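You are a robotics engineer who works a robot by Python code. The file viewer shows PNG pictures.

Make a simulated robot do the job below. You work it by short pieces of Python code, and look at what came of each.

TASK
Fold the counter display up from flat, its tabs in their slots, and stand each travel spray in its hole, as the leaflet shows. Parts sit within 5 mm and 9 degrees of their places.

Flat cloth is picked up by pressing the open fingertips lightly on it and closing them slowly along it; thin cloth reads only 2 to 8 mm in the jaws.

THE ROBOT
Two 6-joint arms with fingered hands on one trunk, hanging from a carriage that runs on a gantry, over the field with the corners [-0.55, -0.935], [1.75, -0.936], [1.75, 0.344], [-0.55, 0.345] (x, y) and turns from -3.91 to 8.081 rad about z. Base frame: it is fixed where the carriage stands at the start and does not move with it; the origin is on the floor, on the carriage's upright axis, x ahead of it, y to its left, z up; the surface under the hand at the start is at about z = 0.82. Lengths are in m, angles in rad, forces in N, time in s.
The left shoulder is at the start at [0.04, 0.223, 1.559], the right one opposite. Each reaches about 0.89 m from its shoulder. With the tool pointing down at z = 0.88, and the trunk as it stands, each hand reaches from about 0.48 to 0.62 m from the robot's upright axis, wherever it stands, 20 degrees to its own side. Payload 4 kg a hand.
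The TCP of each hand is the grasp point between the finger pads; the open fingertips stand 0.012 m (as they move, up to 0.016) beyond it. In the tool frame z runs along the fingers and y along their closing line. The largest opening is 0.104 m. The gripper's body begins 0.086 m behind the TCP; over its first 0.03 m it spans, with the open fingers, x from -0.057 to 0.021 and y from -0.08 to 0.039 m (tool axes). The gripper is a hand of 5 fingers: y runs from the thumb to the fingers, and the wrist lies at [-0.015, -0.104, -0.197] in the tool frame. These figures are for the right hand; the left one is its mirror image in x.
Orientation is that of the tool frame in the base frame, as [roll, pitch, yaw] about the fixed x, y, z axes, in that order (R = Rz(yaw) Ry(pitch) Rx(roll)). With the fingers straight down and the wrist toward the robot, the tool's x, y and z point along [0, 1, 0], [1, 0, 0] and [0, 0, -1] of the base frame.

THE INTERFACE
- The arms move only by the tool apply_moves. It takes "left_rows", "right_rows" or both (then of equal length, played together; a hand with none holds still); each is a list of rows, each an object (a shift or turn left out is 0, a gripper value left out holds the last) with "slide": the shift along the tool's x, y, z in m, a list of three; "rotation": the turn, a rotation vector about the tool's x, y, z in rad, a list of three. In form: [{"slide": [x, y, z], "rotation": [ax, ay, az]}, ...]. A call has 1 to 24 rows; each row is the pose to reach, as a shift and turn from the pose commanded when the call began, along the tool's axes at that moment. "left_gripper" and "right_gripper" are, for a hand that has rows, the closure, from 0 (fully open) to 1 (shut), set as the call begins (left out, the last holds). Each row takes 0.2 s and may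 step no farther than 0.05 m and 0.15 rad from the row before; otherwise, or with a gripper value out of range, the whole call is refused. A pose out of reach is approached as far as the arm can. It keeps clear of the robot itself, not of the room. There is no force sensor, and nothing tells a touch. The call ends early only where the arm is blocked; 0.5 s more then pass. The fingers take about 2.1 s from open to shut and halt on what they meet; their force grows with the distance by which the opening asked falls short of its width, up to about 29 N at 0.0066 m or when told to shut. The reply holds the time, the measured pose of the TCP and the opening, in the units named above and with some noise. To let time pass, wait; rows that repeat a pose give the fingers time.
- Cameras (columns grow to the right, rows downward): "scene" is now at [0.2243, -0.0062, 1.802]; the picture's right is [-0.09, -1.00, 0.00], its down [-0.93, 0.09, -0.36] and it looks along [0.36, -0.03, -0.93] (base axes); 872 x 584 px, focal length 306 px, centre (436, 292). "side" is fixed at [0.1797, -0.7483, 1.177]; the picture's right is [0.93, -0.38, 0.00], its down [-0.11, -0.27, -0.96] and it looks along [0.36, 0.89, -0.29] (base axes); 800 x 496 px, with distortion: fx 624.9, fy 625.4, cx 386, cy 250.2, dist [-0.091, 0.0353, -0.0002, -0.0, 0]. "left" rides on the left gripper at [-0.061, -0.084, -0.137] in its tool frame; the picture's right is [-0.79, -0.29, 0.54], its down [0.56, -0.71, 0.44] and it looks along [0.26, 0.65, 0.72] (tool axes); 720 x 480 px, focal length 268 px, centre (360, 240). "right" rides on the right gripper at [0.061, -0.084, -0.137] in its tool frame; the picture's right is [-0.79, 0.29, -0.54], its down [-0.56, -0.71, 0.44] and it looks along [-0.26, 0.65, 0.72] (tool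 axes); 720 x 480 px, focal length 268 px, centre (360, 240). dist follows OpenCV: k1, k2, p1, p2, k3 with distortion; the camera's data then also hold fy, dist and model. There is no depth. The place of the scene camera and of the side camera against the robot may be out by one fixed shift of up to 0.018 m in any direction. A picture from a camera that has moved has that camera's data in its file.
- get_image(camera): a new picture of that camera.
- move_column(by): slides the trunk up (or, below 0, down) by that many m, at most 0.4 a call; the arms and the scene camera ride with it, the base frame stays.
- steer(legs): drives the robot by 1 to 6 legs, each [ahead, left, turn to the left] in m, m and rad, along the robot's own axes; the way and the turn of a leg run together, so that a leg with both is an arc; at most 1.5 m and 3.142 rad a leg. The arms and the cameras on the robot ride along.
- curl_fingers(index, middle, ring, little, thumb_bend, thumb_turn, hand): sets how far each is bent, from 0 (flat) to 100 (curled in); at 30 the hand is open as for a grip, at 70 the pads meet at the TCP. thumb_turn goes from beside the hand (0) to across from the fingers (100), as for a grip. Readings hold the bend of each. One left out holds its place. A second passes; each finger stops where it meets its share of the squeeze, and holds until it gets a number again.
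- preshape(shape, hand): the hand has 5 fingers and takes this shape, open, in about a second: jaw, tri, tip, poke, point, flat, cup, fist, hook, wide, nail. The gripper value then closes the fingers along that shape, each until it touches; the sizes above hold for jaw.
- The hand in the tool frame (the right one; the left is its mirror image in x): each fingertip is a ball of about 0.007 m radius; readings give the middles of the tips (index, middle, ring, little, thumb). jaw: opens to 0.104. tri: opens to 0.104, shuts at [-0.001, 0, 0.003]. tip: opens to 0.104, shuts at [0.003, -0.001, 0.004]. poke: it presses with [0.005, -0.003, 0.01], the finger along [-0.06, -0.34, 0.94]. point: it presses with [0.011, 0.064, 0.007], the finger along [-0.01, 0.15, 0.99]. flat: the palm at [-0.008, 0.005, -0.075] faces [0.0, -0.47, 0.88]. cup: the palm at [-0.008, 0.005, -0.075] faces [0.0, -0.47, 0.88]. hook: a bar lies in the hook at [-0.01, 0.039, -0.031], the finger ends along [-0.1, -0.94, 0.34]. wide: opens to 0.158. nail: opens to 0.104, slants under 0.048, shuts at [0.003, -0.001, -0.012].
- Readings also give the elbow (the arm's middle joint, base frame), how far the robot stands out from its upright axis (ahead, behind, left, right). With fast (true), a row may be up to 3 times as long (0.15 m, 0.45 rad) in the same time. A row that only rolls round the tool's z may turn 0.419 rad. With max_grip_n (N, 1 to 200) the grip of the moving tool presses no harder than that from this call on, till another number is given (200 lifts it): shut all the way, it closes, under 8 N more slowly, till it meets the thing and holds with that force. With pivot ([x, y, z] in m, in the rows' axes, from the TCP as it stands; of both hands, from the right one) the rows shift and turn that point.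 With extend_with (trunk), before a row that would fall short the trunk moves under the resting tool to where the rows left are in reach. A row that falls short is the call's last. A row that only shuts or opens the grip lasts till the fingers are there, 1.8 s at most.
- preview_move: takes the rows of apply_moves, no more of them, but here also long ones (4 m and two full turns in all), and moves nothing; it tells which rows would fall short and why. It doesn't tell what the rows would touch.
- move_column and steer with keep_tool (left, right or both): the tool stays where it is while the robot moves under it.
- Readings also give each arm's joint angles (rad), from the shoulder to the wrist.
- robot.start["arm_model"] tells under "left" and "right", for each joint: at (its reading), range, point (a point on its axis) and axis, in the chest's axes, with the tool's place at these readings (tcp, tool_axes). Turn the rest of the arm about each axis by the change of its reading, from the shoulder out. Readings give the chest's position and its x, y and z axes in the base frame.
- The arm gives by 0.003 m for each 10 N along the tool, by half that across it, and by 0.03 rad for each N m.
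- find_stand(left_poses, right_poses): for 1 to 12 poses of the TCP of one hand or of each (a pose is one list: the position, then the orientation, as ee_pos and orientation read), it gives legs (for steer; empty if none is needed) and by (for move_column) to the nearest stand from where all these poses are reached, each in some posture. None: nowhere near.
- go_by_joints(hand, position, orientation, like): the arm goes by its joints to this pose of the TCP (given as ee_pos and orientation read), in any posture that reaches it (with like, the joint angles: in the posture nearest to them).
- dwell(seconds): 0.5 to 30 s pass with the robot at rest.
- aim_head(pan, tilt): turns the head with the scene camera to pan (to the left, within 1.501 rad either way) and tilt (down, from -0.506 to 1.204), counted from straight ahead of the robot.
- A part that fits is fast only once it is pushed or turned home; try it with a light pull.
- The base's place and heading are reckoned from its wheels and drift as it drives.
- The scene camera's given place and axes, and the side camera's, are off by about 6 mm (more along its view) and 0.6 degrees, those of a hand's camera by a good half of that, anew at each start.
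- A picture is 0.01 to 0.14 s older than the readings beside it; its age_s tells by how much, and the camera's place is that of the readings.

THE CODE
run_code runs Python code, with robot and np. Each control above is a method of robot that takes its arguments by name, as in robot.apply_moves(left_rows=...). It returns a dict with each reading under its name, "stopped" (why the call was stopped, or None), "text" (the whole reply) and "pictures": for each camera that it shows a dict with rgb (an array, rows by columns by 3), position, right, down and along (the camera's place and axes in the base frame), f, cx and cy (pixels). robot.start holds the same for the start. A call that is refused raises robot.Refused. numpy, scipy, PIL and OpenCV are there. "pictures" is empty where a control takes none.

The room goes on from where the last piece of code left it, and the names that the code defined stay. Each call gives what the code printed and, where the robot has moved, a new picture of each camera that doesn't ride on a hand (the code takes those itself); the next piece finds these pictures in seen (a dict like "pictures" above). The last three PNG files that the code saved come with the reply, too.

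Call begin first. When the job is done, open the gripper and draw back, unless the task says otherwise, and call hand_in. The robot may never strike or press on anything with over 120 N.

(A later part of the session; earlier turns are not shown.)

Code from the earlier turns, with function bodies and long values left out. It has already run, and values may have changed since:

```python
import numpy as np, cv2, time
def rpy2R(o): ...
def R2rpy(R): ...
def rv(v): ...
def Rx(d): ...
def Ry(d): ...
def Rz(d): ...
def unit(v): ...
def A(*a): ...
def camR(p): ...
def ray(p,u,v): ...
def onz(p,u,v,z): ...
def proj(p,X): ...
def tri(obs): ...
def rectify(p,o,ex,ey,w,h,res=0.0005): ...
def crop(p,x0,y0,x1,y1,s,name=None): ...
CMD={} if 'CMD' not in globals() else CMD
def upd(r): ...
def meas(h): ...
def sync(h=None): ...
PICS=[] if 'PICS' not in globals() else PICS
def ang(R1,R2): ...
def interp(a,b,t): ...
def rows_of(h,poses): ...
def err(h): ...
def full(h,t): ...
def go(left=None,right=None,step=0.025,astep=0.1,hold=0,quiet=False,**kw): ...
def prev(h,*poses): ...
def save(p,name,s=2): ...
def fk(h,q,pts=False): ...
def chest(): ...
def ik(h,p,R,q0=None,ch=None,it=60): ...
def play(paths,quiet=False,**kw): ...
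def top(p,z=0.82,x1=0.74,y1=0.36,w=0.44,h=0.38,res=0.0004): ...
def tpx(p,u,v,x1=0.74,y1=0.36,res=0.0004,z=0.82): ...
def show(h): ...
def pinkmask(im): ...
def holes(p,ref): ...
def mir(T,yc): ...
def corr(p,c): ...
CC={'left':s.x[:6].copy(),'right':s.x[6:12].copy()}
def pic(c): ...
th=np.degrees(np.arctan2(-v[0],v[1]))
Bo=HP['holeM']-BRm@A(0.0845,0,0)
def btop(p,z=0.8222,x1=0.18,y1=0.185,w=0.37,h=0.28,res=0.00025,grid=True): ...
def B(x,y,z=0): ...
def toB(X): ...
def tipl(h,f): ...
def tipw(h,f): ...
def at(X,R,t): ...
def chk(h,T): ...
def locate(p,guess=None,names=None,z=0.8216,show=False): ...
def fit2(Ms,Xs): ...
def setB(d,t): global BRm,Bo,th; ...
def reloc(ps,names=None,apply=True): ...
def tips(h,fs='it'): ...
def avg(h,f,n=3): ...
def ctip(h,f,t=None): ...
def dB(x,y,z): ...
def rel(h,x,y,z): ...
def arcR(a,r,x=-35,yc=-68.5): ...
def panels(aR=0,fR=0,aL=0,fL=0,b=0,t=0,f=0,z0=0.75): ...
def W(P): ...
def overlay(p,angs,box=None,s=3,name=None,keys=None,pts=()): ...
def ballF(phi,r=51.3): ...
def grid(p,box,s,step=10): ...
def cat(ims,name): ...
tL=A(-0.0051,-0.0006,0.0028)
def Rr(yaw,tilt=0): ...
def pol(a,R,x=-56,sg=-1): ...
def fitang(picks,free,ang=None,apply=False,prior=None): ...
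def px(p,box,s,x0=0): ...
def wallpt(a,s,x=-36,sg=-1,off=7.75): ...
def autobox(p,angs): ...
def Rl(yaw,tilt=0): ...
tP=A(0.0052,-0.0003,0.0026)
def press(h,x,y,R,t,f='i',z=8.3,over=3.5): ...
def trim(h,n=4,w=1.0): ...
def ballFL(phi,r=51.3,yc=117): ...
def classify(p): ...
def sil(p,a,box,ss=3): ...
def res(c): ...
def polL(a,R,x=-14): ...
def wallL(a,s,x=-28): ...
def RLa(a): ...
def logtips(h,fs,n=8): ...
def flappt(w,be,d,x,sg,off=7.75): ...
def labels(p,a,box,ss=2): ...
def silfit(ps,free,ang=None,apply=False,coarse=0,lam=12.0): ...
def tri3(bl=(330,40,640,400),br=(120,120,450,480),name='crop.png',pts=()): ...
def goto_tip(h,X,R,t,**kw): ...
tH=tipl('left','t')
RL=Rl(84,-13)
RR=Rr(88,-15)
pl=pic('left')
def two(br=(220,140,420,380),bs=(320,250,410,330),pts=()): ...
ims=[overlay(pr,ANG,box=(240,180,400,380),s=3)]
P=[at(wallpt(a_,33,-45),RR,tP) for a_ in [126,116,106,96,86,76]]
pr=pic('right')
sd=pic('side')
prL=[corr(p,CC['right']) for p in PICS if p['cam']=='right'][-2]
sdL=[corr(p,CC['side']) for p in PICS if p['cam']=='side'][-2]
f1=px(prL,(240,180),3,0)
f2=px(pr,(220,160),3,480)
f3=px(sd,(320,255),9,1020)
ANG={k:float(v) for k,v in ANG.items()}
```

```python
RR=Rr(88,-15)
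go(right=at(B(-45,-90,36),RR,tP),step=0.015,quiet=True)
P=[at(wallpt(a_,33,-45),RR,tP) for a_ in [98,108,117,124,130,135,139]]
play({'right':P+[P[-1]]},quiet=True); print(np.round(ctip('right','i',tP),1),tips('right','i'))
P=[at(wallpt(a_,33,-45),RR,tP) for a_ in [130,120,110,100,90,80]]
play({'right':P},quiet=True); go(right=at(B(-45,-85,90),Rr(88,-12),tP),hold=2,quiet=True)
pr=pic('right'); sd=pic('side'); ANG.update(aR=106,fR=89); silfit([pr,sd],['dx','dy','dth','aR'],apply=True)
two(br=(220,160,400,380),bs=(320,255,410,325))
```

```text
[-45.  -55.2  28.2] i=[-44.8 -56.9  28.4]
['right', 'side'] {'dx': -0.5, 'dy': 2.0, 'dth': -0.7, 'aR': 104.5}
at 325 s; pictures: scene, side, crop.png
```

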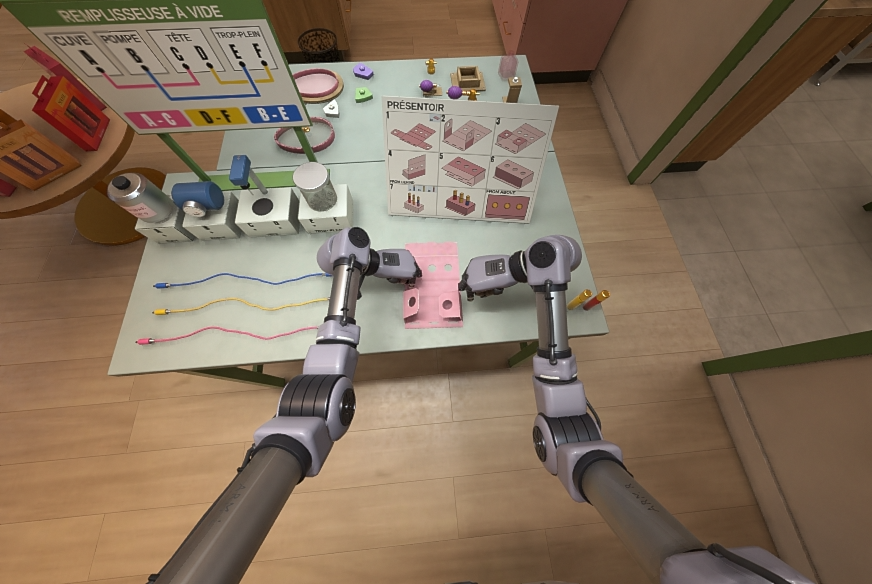

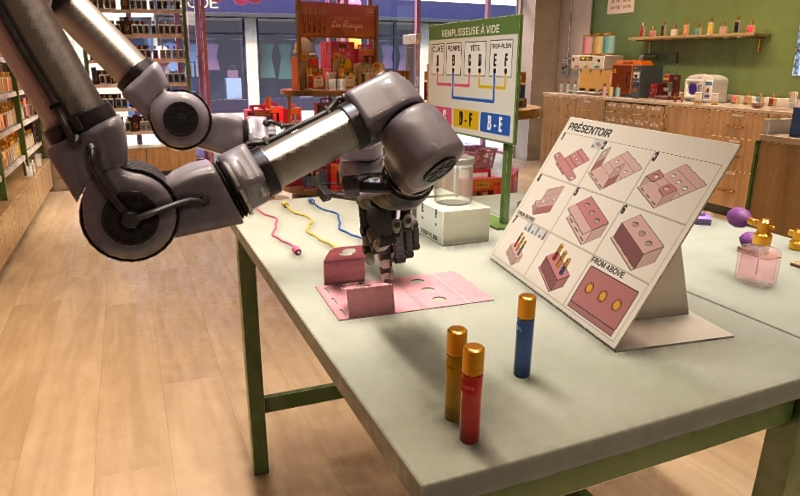

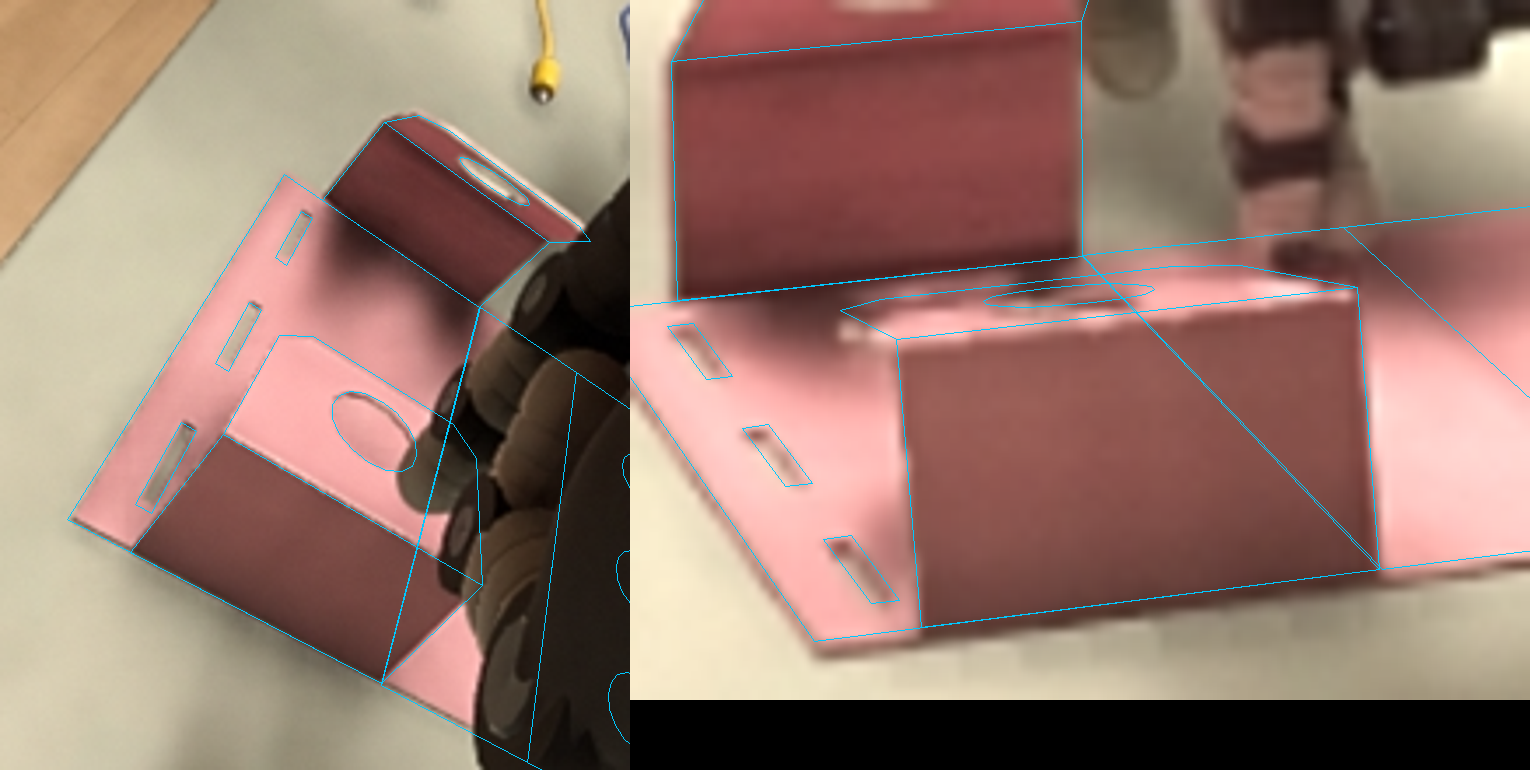

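```python
ANG.update(fR=91); RR=Rr(88,-15)
def holept(w,d,off,sg,be): return flappt(w,be,d,-35.4,sg,off)
X=holept(104.5,30,0,-1,91)
P=[at(X+dB(0,0,35),RR,tP),at(X+dB(0,0,14),RR,tP),at(X+dB(0,0,-2),RR,tP)]; print(prev('right',*P)[:80])
go(right=P[0],quiet=True); go(right=P[1],step=0.01,hold=1,quiet=True); print(np.round(toB(X),1),tips('right','i'))
go(right=P[2],step=0.005,quiet=True)
P=[at(holept(w,25.3,-2,-1,90),RR,tP) for w in [104,99,94,89,85,81,78]]
play({'right':P+[P[-1]]},quiet=True); print(np.round(ctip('right','i',tP),1),tips('right','i'))
pr=pic('right'); sd=pic('side'); ANG.update(aR=78,fR=90); silfit([pr,sd],['dx','dy','dth','aR'],apply=True)
two(br=(220,180,400,400),bs=(320,255,410,325),pts=[tipw('right','i')])
```

```text
every row is in reach
right fingertips at the last pose, as now bent (base frame
[-35.4 -35.6  33.4] i=[-34.1 -34.9  47.3]
[-35.4 -58.6  45.1] i=[-35.2 -57.7  44.4]
['right', 'side'] {'dx': -1.2, 'dy': -0.8, 'dth': 0.3, 'aR': 80.0}
at 334 s; pictures: scene, side, crop.png
```

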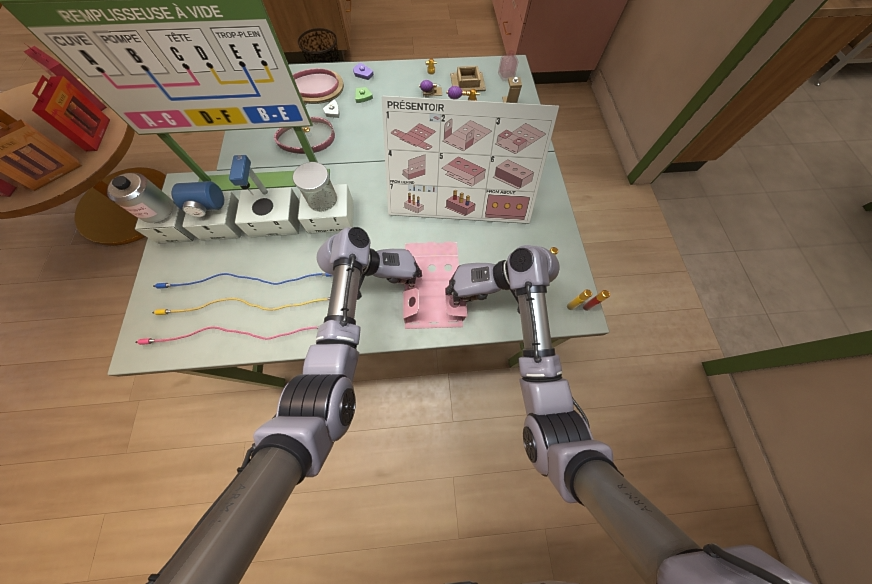

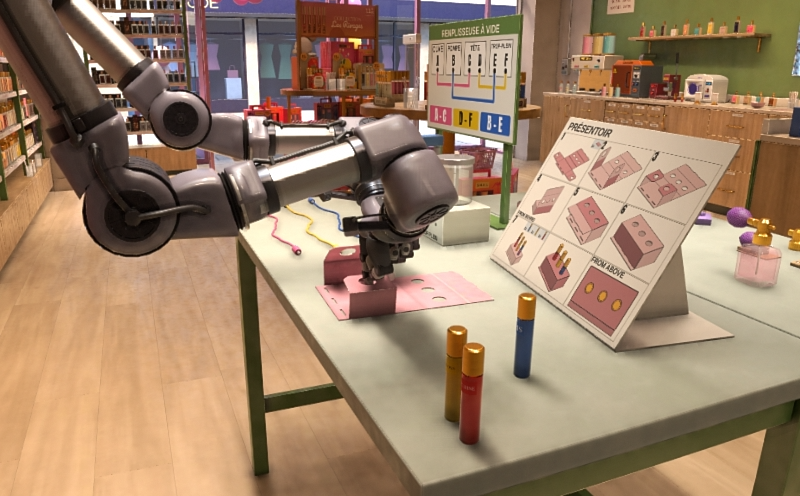

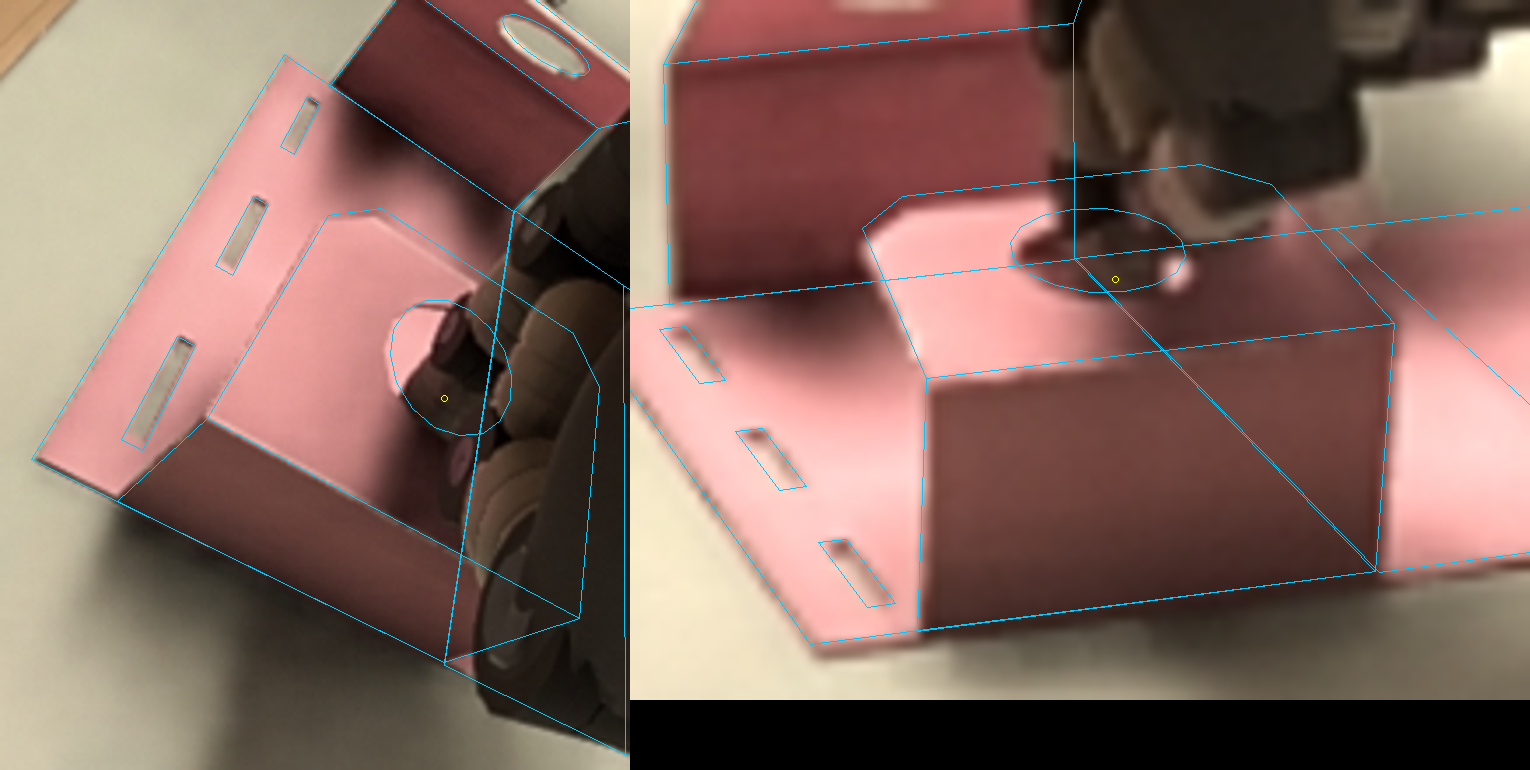

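```python
P=[at(holept(w,d,-2,-1,90),RR,tP) for w,d in [(76,25.3),(76,25.3),(82,25.3),(88,26),(91,30)]]
play({'right':P},quiet=True); go(right=rel('right',0,0,20),step=0.006,quiet=True)
go(left=rel('left',0,0,14),step=0.007,quiet=True)
go(right=at(B(-50,-85,95),Rr(88,-12),tP),left=at(B(20,80,95),RL,tH),hold=2,quiet=True)
pl=pic('left'); pr=pic('right'); sd=pic('side'); ANG.update(aR=91,fR=91); silfit([pl,pr,sd],['dx','dy','dth','aR','aL','fL'],apply=True)
tri3(bl=(330,90,630,420),br=(170,100,450,430))
```

```text
['left', 'right', 'side'] {'dx': -0.2, 'dy': 0.5, 'dth': -0.1, 'aR': 90.5, 'aL': 88.5, 'fL': 50.5}
at 343 s; pictures: scene, side, crop.png
```

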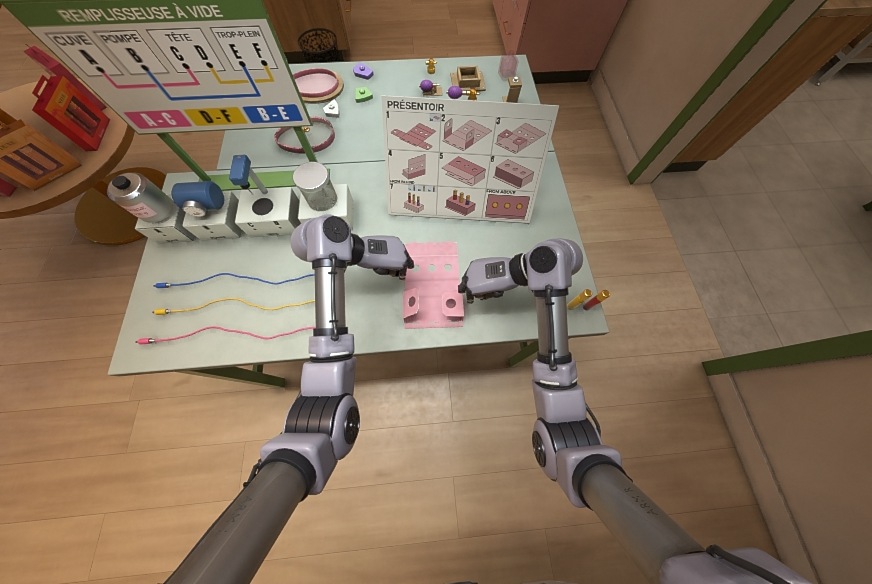

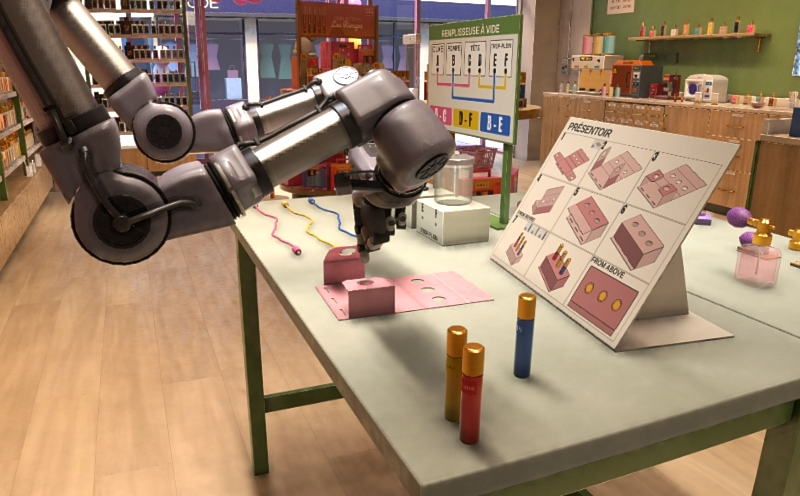

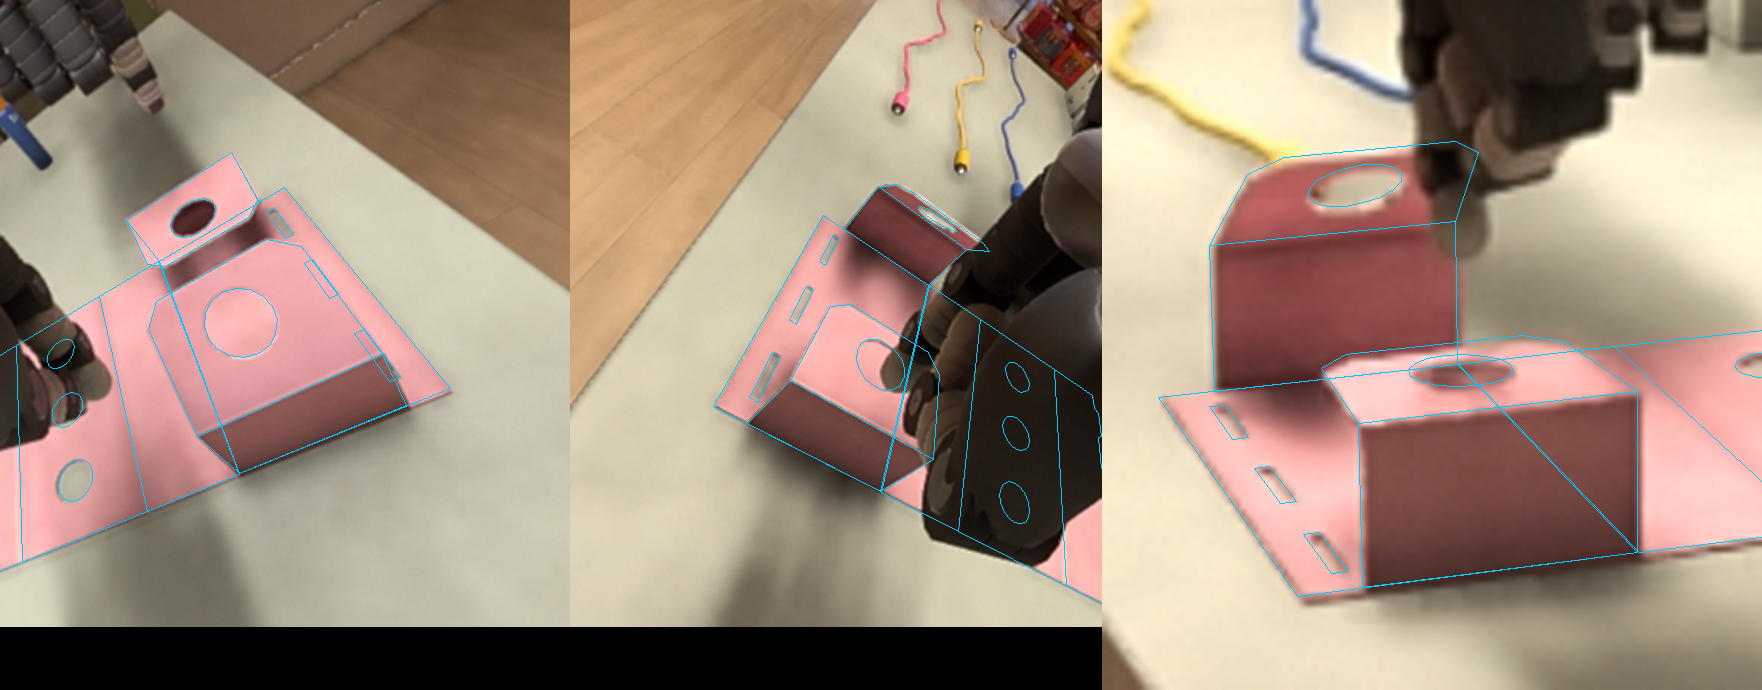

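```python
go(left=at(B(-10,130,120),Rl(86,-12),tH),right=at(B(0,-125,120),Rr(86,-13),tP),quiet=True)
r=upd(robot.steer(legs=[[0.0,-0.075,0]],keep_tool='both')); print(r['chest position'],r['stopped']); sync()
upd(robot.preshape(shape='poke',hand='left')); upd(robot.preshape(shape='tip',hand='right'))
play({'right':[CMD['right']]*10},quiet=True,right_gripper=1.0,max_grip_n=12); show('left'); show('right')
tHR=tipl('right','t'); RR=Rr(84,-13); RL=Rl(88,-13)
go(left=at(B(-56,65,105),RL,tL),right=at(B(30,-75,90),RR,tHR),hold=2,quiet=True); print(trim('left',w=0.7),trim('right',w=0.7))
pl=pic('left'); pr=pic('right'); sd=pic('side'); silfit([pl,pr],['dx','dy','dth'],apply=True); print(Bo,th)
pathL=[(46,86),(41,77),(34,68),(28,58),(24,48),(21,38),(20,28),(20,20),(21,14),(24,12),(27,12)]
P=[at(B(-56,y,z),RL,tL) for y,z in pathL]
print(prev('right',at(B(37,-62,40),RR,tHR),at(B(37,-62,4),RR,tHR))[:150]); print(prev('left',*P)[:150])
tri3(bl=(280,110,560,440),br=(100,90,430,430))
```

```text
[-0.0001, 0.0656, 1.3532] None
left poke [71.0, 93.0, 95.0, 96.0, 100.0, 100.0] 0.0002 [[-5.2, 0.2, 3.3], [8.9, -3.1, -47.6], [25.8, -7.2, -55.4], [41.8, -9.8, -62.2], [-6.3, -2.6, -40.9]]
right tip [70.0, 96.0, 98.0, 98.0, 70.0, 100.0] 0.0 [[4.9, 0.6, 4.1], [-9.8, -4.6, -52.4], [-25.8, -7.3, -59.0], [-41.3, -9.3, -65.6], [-1.7, -6.7, 3.1]]
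[ 2.0046  3.1332 -0.7632] [-2.1736  0.2204 -3.3277]
['left', 'right'] {'dx': 0.8, 'dy': 0.2, 'dth': 0.1}
[0.5173 0.1041 0.8216] -2.729699339717996
every row is in reach
right fingertips at the last pose, as now bent (base frame): [[0.547, 0.05, 0.828], [0.56, 0.03, 0.877], [0.575, 0.023, 0.884], 
every row is in reach
left fingertips at the last pose, as now bent (base frame): [[0.461, 0.131, 0.833], [0.477, 0.146, 0.881], [0.493, 0.15, 0.888],
at 368 s; pictures: scene, side, crop.png
```

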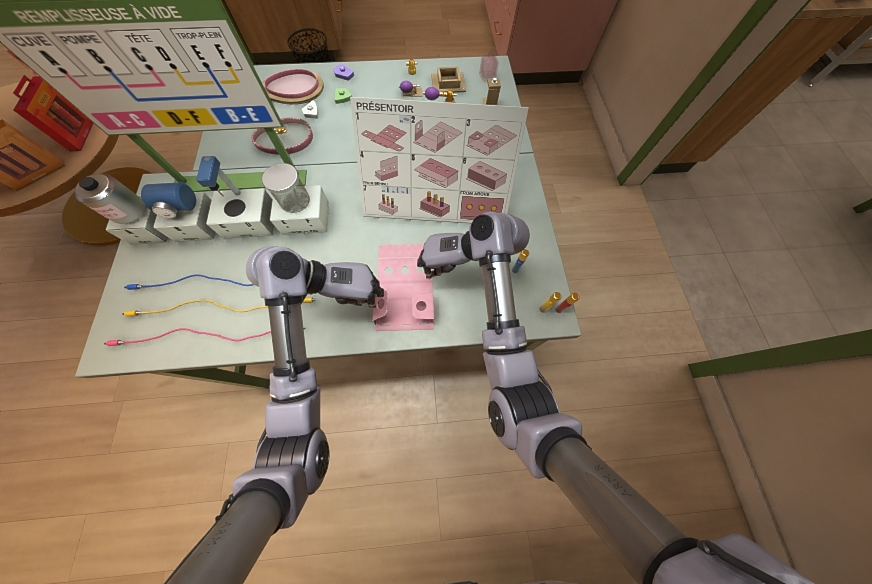

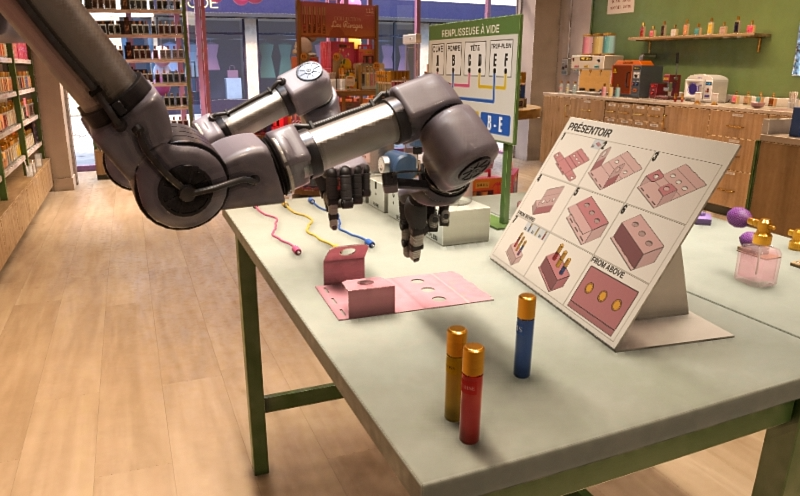

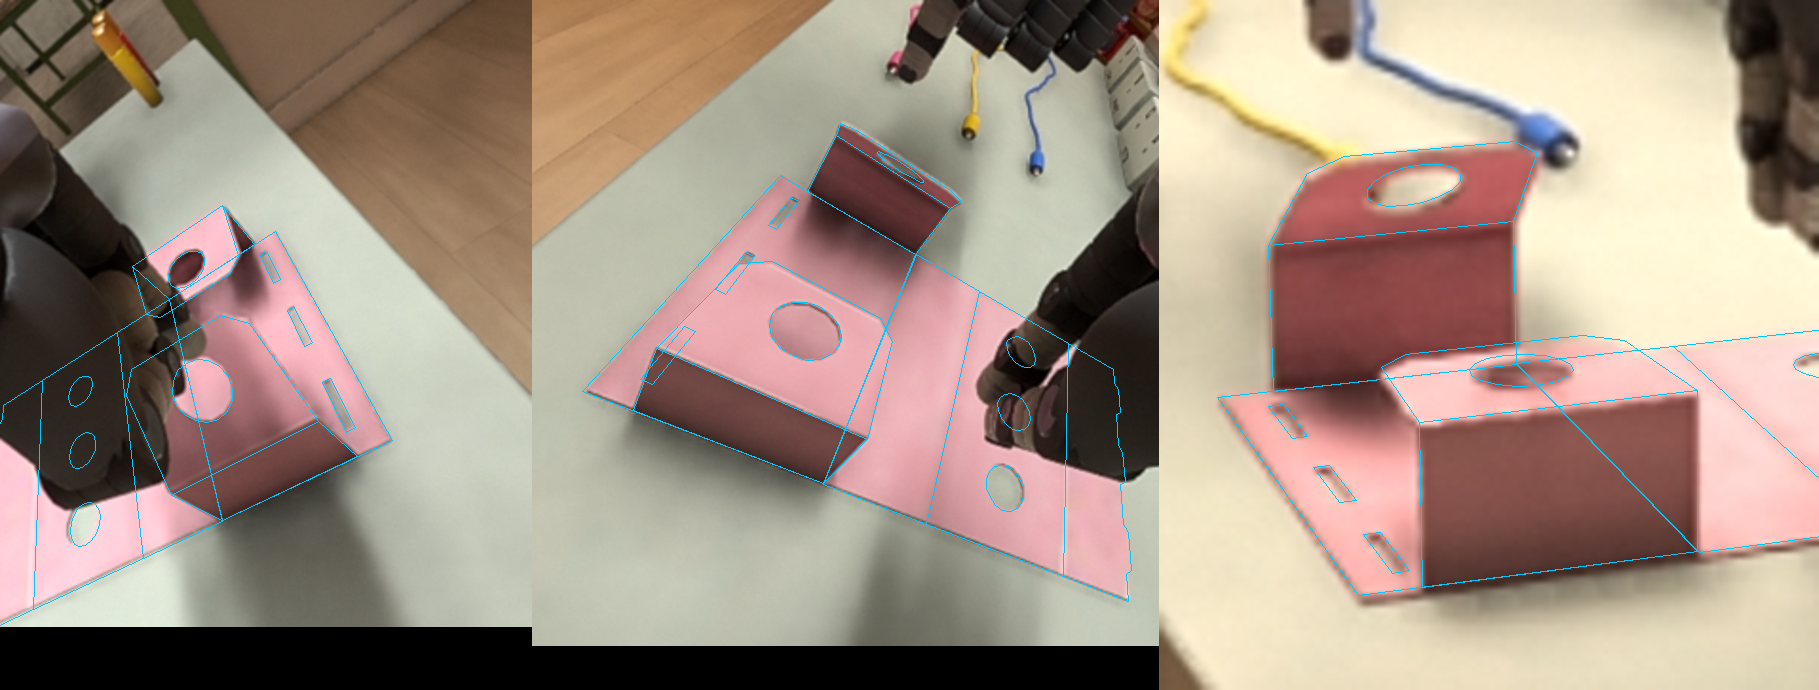

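```python
go(right=at(B(37,-62,45),RR,tHR),quiet=True)
press('right',37,-62,RR,tHR,f='t',z=9.0,over=3)
go(left=P[0],step=0.01,hold=1,quiet=True); print(tips('left','i'))
play({'left':P[1:8]+[P[7]]},quiet=True); print(np.round(ctip('left','i',tL),1),tips('left','i'),'R',tips('right','t'))
pl=pic('left'); pr=pic('right'); sd=pic('side'); ANG.update(aL=115,fL=100); silfit([pl,pr],['dx','dy','dth'],apply=True)
def twoL(bl=(330,170,520,420),br=(180,90,380,300),pts=()): cat([overlay(pl,ANG,box=bl,s=3,pts=pts),overlay(pr,ANG,box=br,s=3.3,pts=pts),overlay(sd,ANG,box=(310,245,400,325),s=8,pts=pts)],'crop.png')
twoL(pts=[tipw('left','i')])
```

```text
press right [ 39.1 -61.7  10.5] [ 2.4 -1.8  4.1] [-1.1 -4.7  3.1]
i=[-55.9  43.8  85.7]
[-56.  20.  20.] i=[-55.7  15.3  19.9] R t=[ 39.2 -61.7  10.5]
['left', 'right'] {'dx': 1.2, 'dy': -0.2, 'dth': -0.6}
at 380 s; pictures: scene, side, crop.png
```

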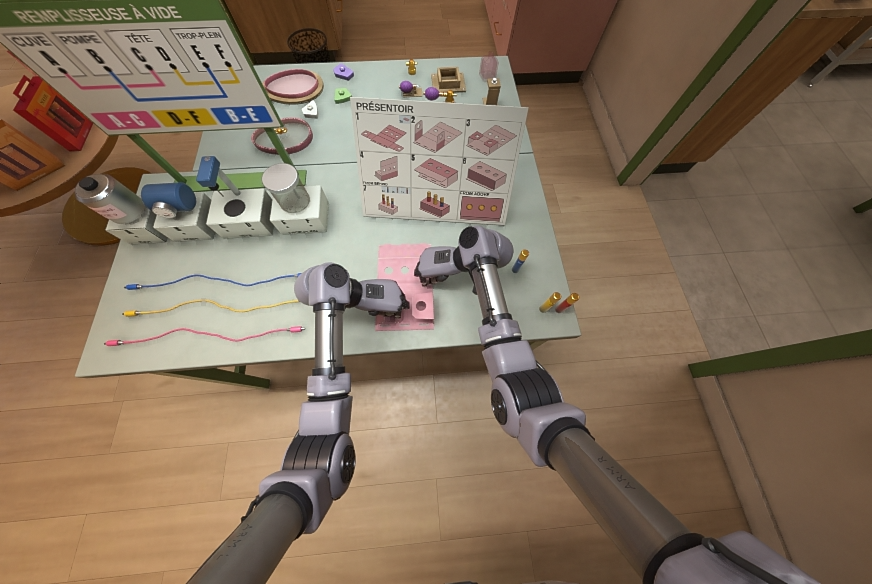

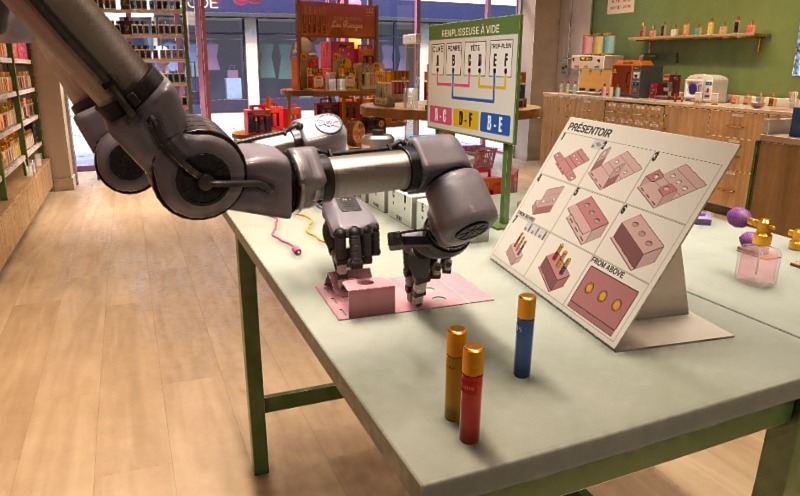

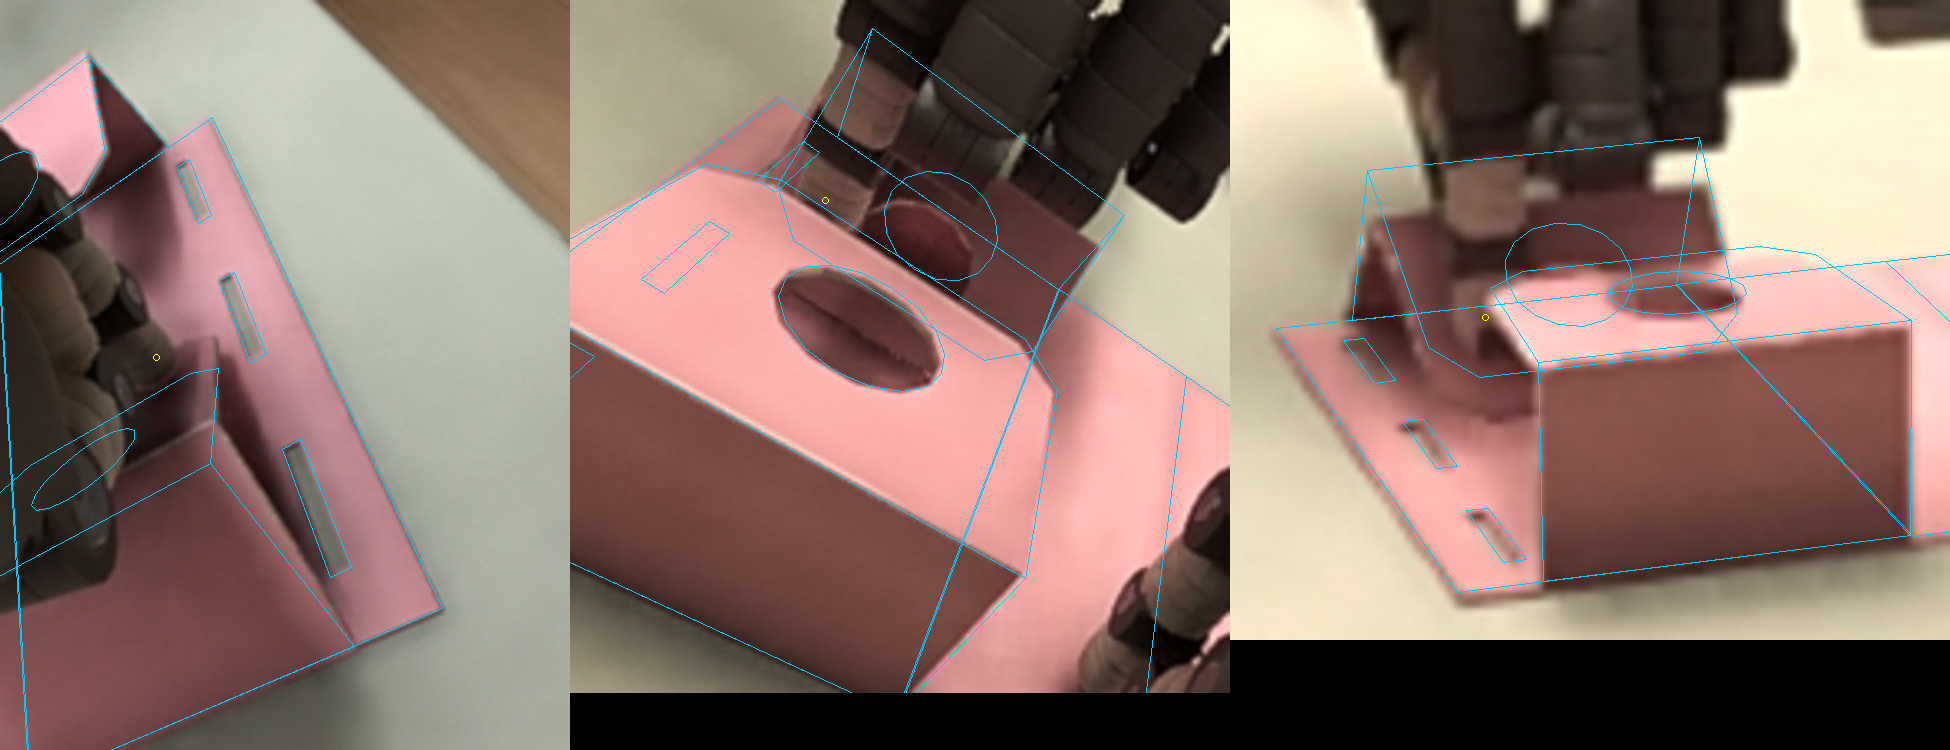

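```python
play({'left':[at(B(-56,y,z),RL,tL) for y,z in [(22,18),(24,16),(26,14.5),(28,13.5),(28,13.5)]]},quiet=True); print(np.round(ctip('left','i',tL),1),tips('left','i'),'R',tips('right','t'))
pl=pic('left'); pr=pic('right'); sd=pic('side'); ANG.update(aL=108,fL=118); silfit([pl,pr],['dx','dy','dth'],apply=True)
twoL(pts=[tipw('left','i')])
```

```text
[-56.   28.   13.5] i=[-57.2  19.1  18.1] R t=[ 39.  -61.1  10.3]
['left', 'right'] {'dx': 0.2, 'dy': 1.2, 'dth': -0.6}
at 385 s; pictures: scene, side, crop.png
```

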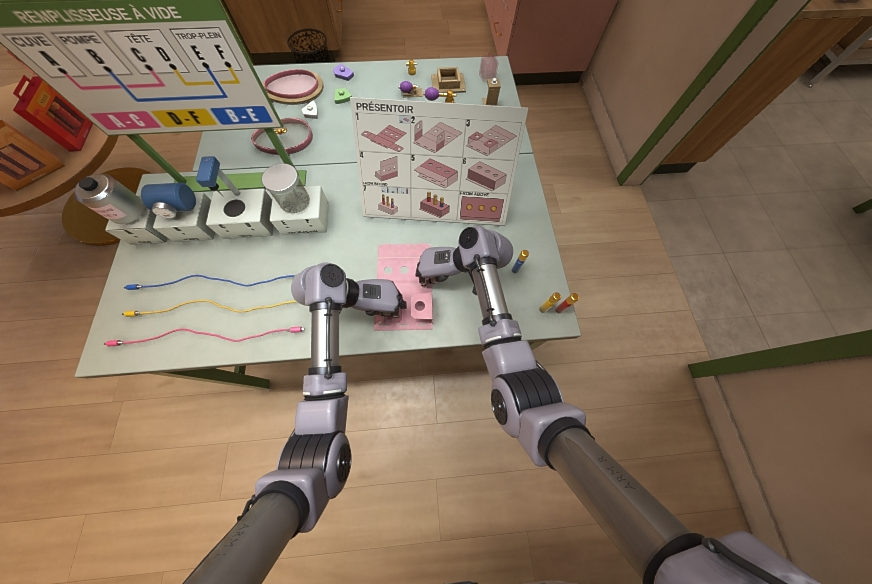

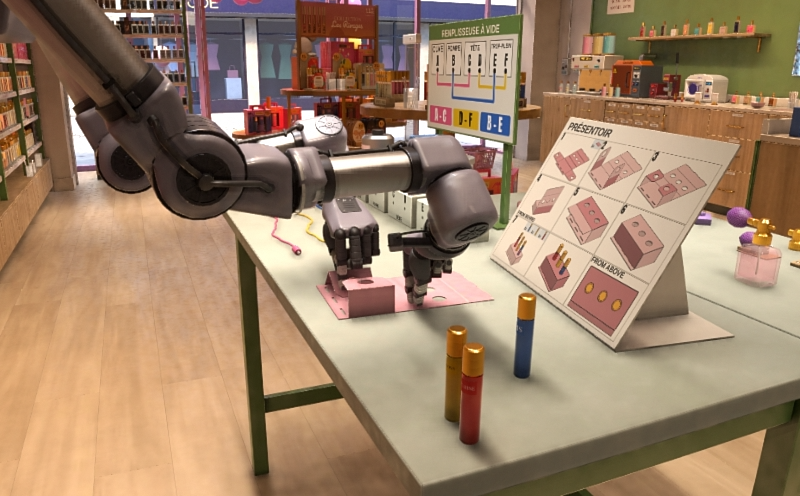

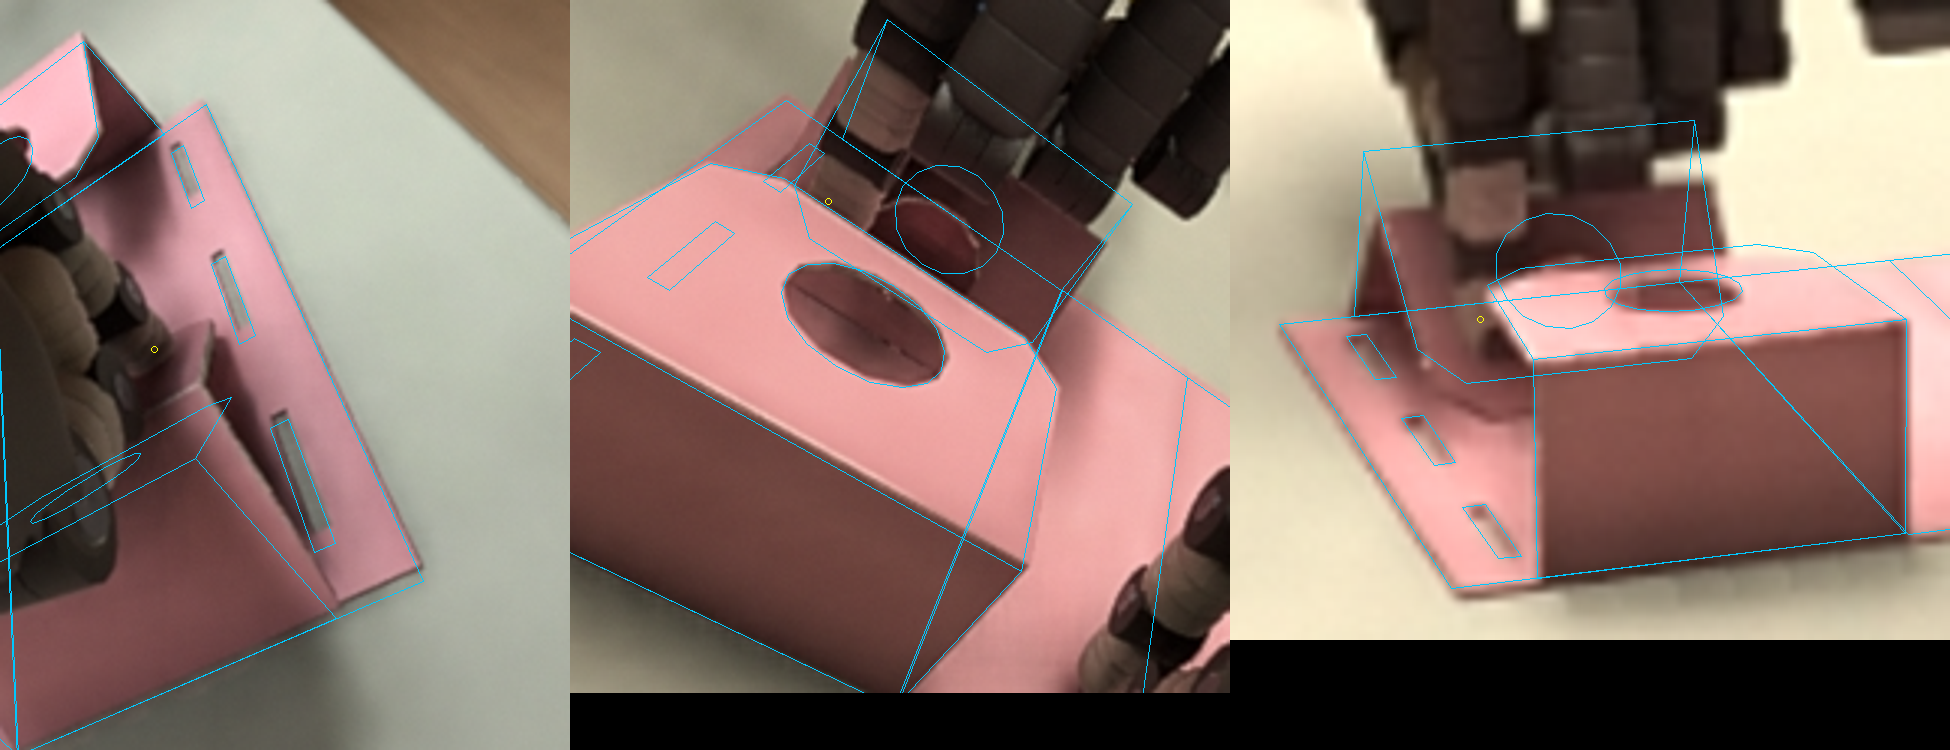

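```python
play({'left':[at(B(-56,y,z),RL,tL) for y,z in [(25,17),(23,21),(23,24),(25,24),(27,23),(29,22),(29,22)]]},quiet=True); print(np.round(ctip('left','i',tL),1),tips('left','i'),'R',tips('right','t'))
pl=pic('left'); pr=pic('right'); sd=pic('side'); ANG.update(aL=112,fL=110); silfit([pl,pr],['dx','dy','dth'],apply=True)
twoL(pts=[tipw('left','i')])
```

```text
[-56.  29.  22.] i=[-56.   24.5  22.4] R t=[ 41.4 -57.5  11.7]
['left', 'right'] {'dx': 0.8, 'dy': 1.8, 'dth': -1.2}
at 388 s; pictures: scene, side, crop.png
```

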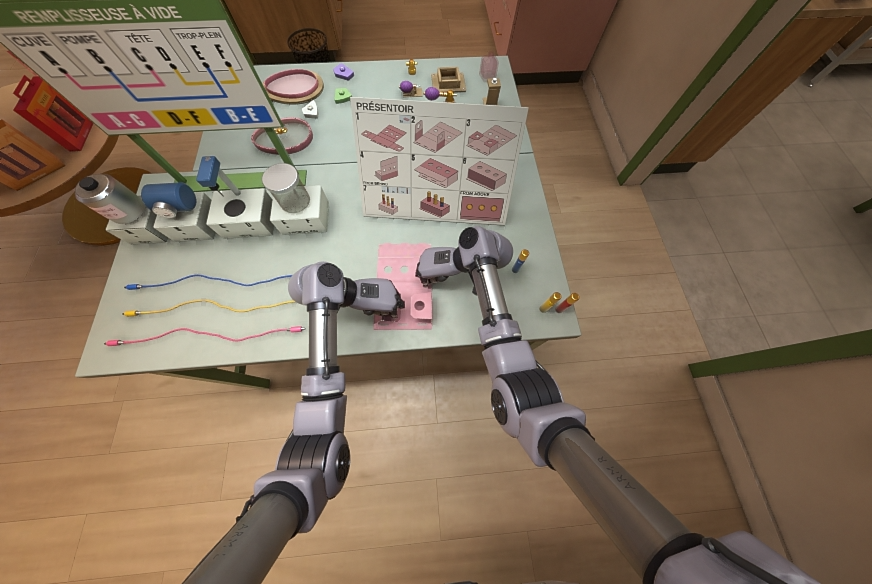

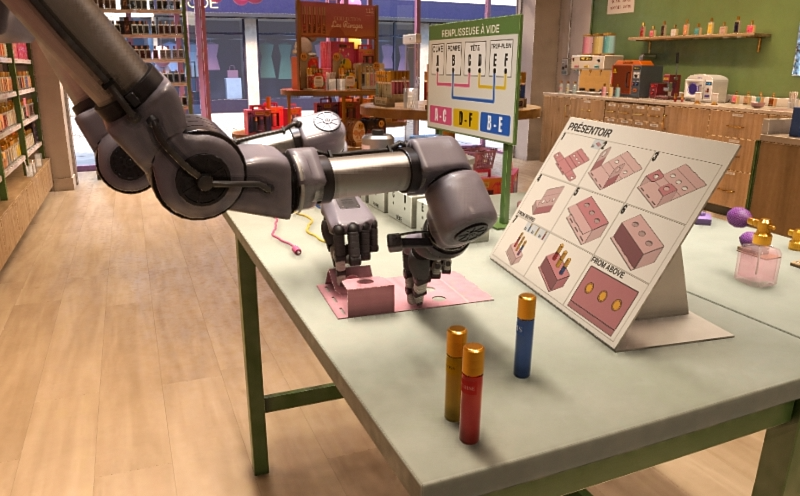

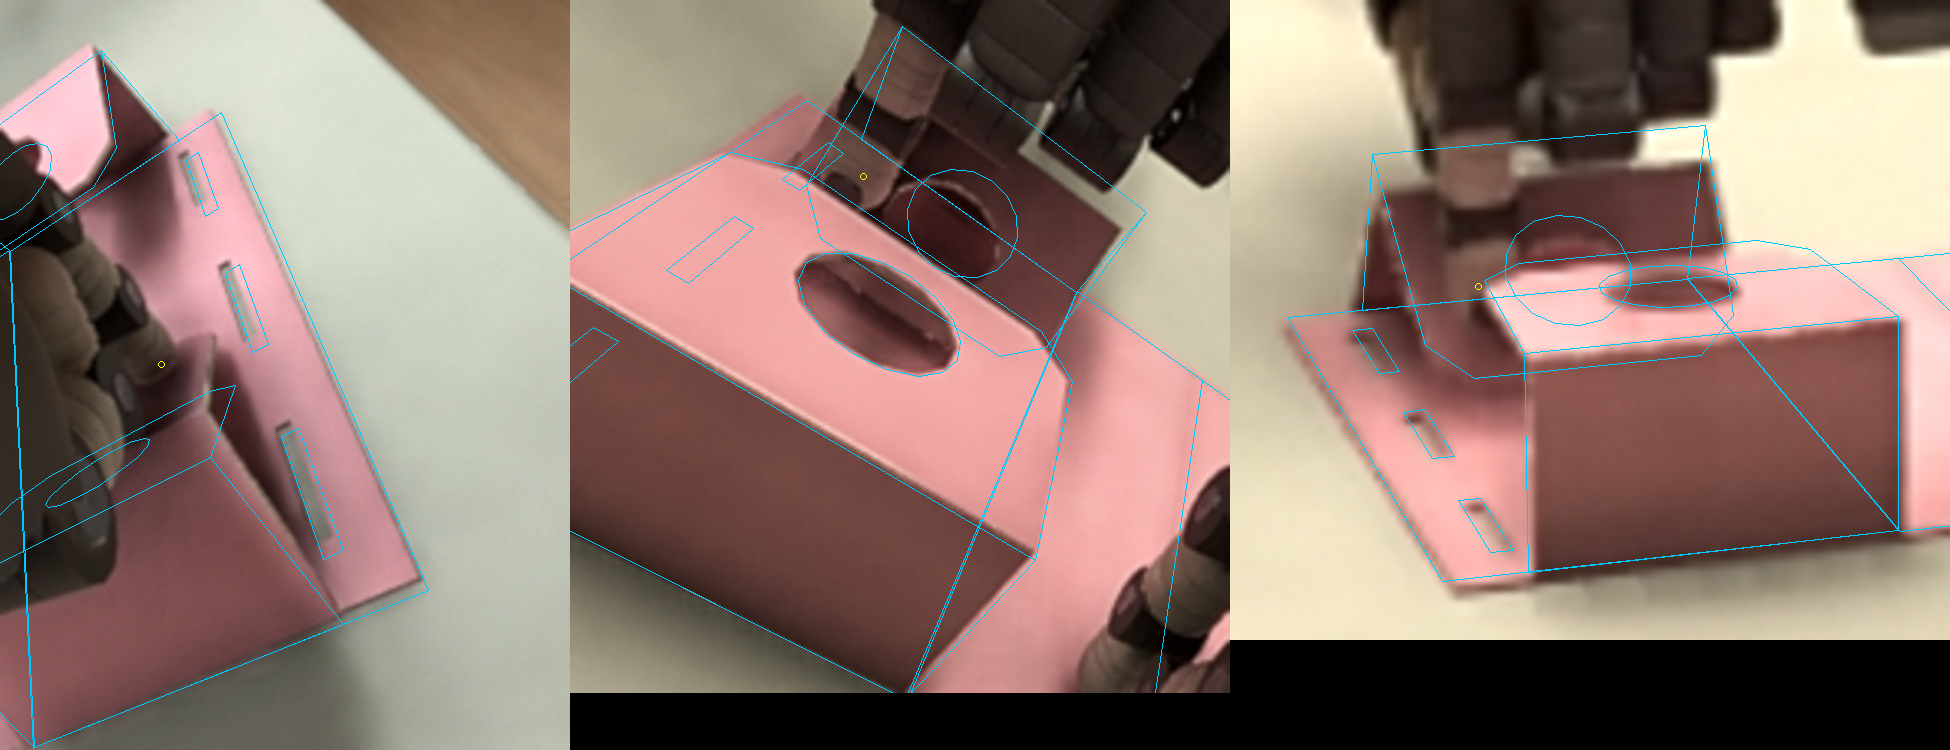

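```python
def tipbeta(w): return 180+np.degrees(np.arcsin((42*np.sin(np.radians(w))-0.3)/53.5))-w
_panels=panels
def tied(**a):
    a['fL']=tipbeta(a['aL']); return _panels(**a)
panels=tied
try:
    silfit([pl,pr,sd],['dx','dy','dth','aL'],dict(ANG,aL=122),apply=True)
    for i in range(4):
        go(left=rel('left',0,3,0),step=0.002,hold=1,quiet=True)
        pl=pic('left'); pr=pic('right'); sd=pic('side'); print(np.round(ctip('left','i',tL),1),tips('left','i'))
        silfit([pl,pr,sd],['dx','dy','dth','aL'],dict(ANG,aL=ANG['aL']-4),apply=True)
        if ANG['aL']<111: break
finally:
    panels=_panels
ANG['fL']=tipbeta(ANG['aL']); twoL(pts=[tipw('left','i')])
```

```text
['left', 'right', 'side'] {'dx': 0.0, 'dy': 0.0, 'dth': 0.0, 'aL': 129.0}
[-57.3  29.1  22. ] i=[-57.5  23.5  22.2]
['left', 'right', 'side'] {'dx': 0.5, 'dy': 0.5, 'dth': 0.6, 'aL': 127.5}
[-57.5  32.2  22. ] i=[-58.9  26.5  21.7]
['left', 'right', 'side'] {'dx': 0.0, 'dy': -0.2, 'dth': -0.1, 'aL': 119.5}
[-57.6  35.3  22. ] i=[-58.9  30.2  20.9]
['left', 'right', 'side'] {'dx': 0.5, 'dy': 1.0, 'dth': 0.0, 'aL': 117.5}
[-58.1  37.3  22. ] i=[-59.8  32.   21.8]
['left', 'right', 'side'] {'dx': -1.0, 'dy': -0.2, 'dth': -0.3, 'aL': 115.0}
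at 401 s; pictures: scene, side, crop.png
```

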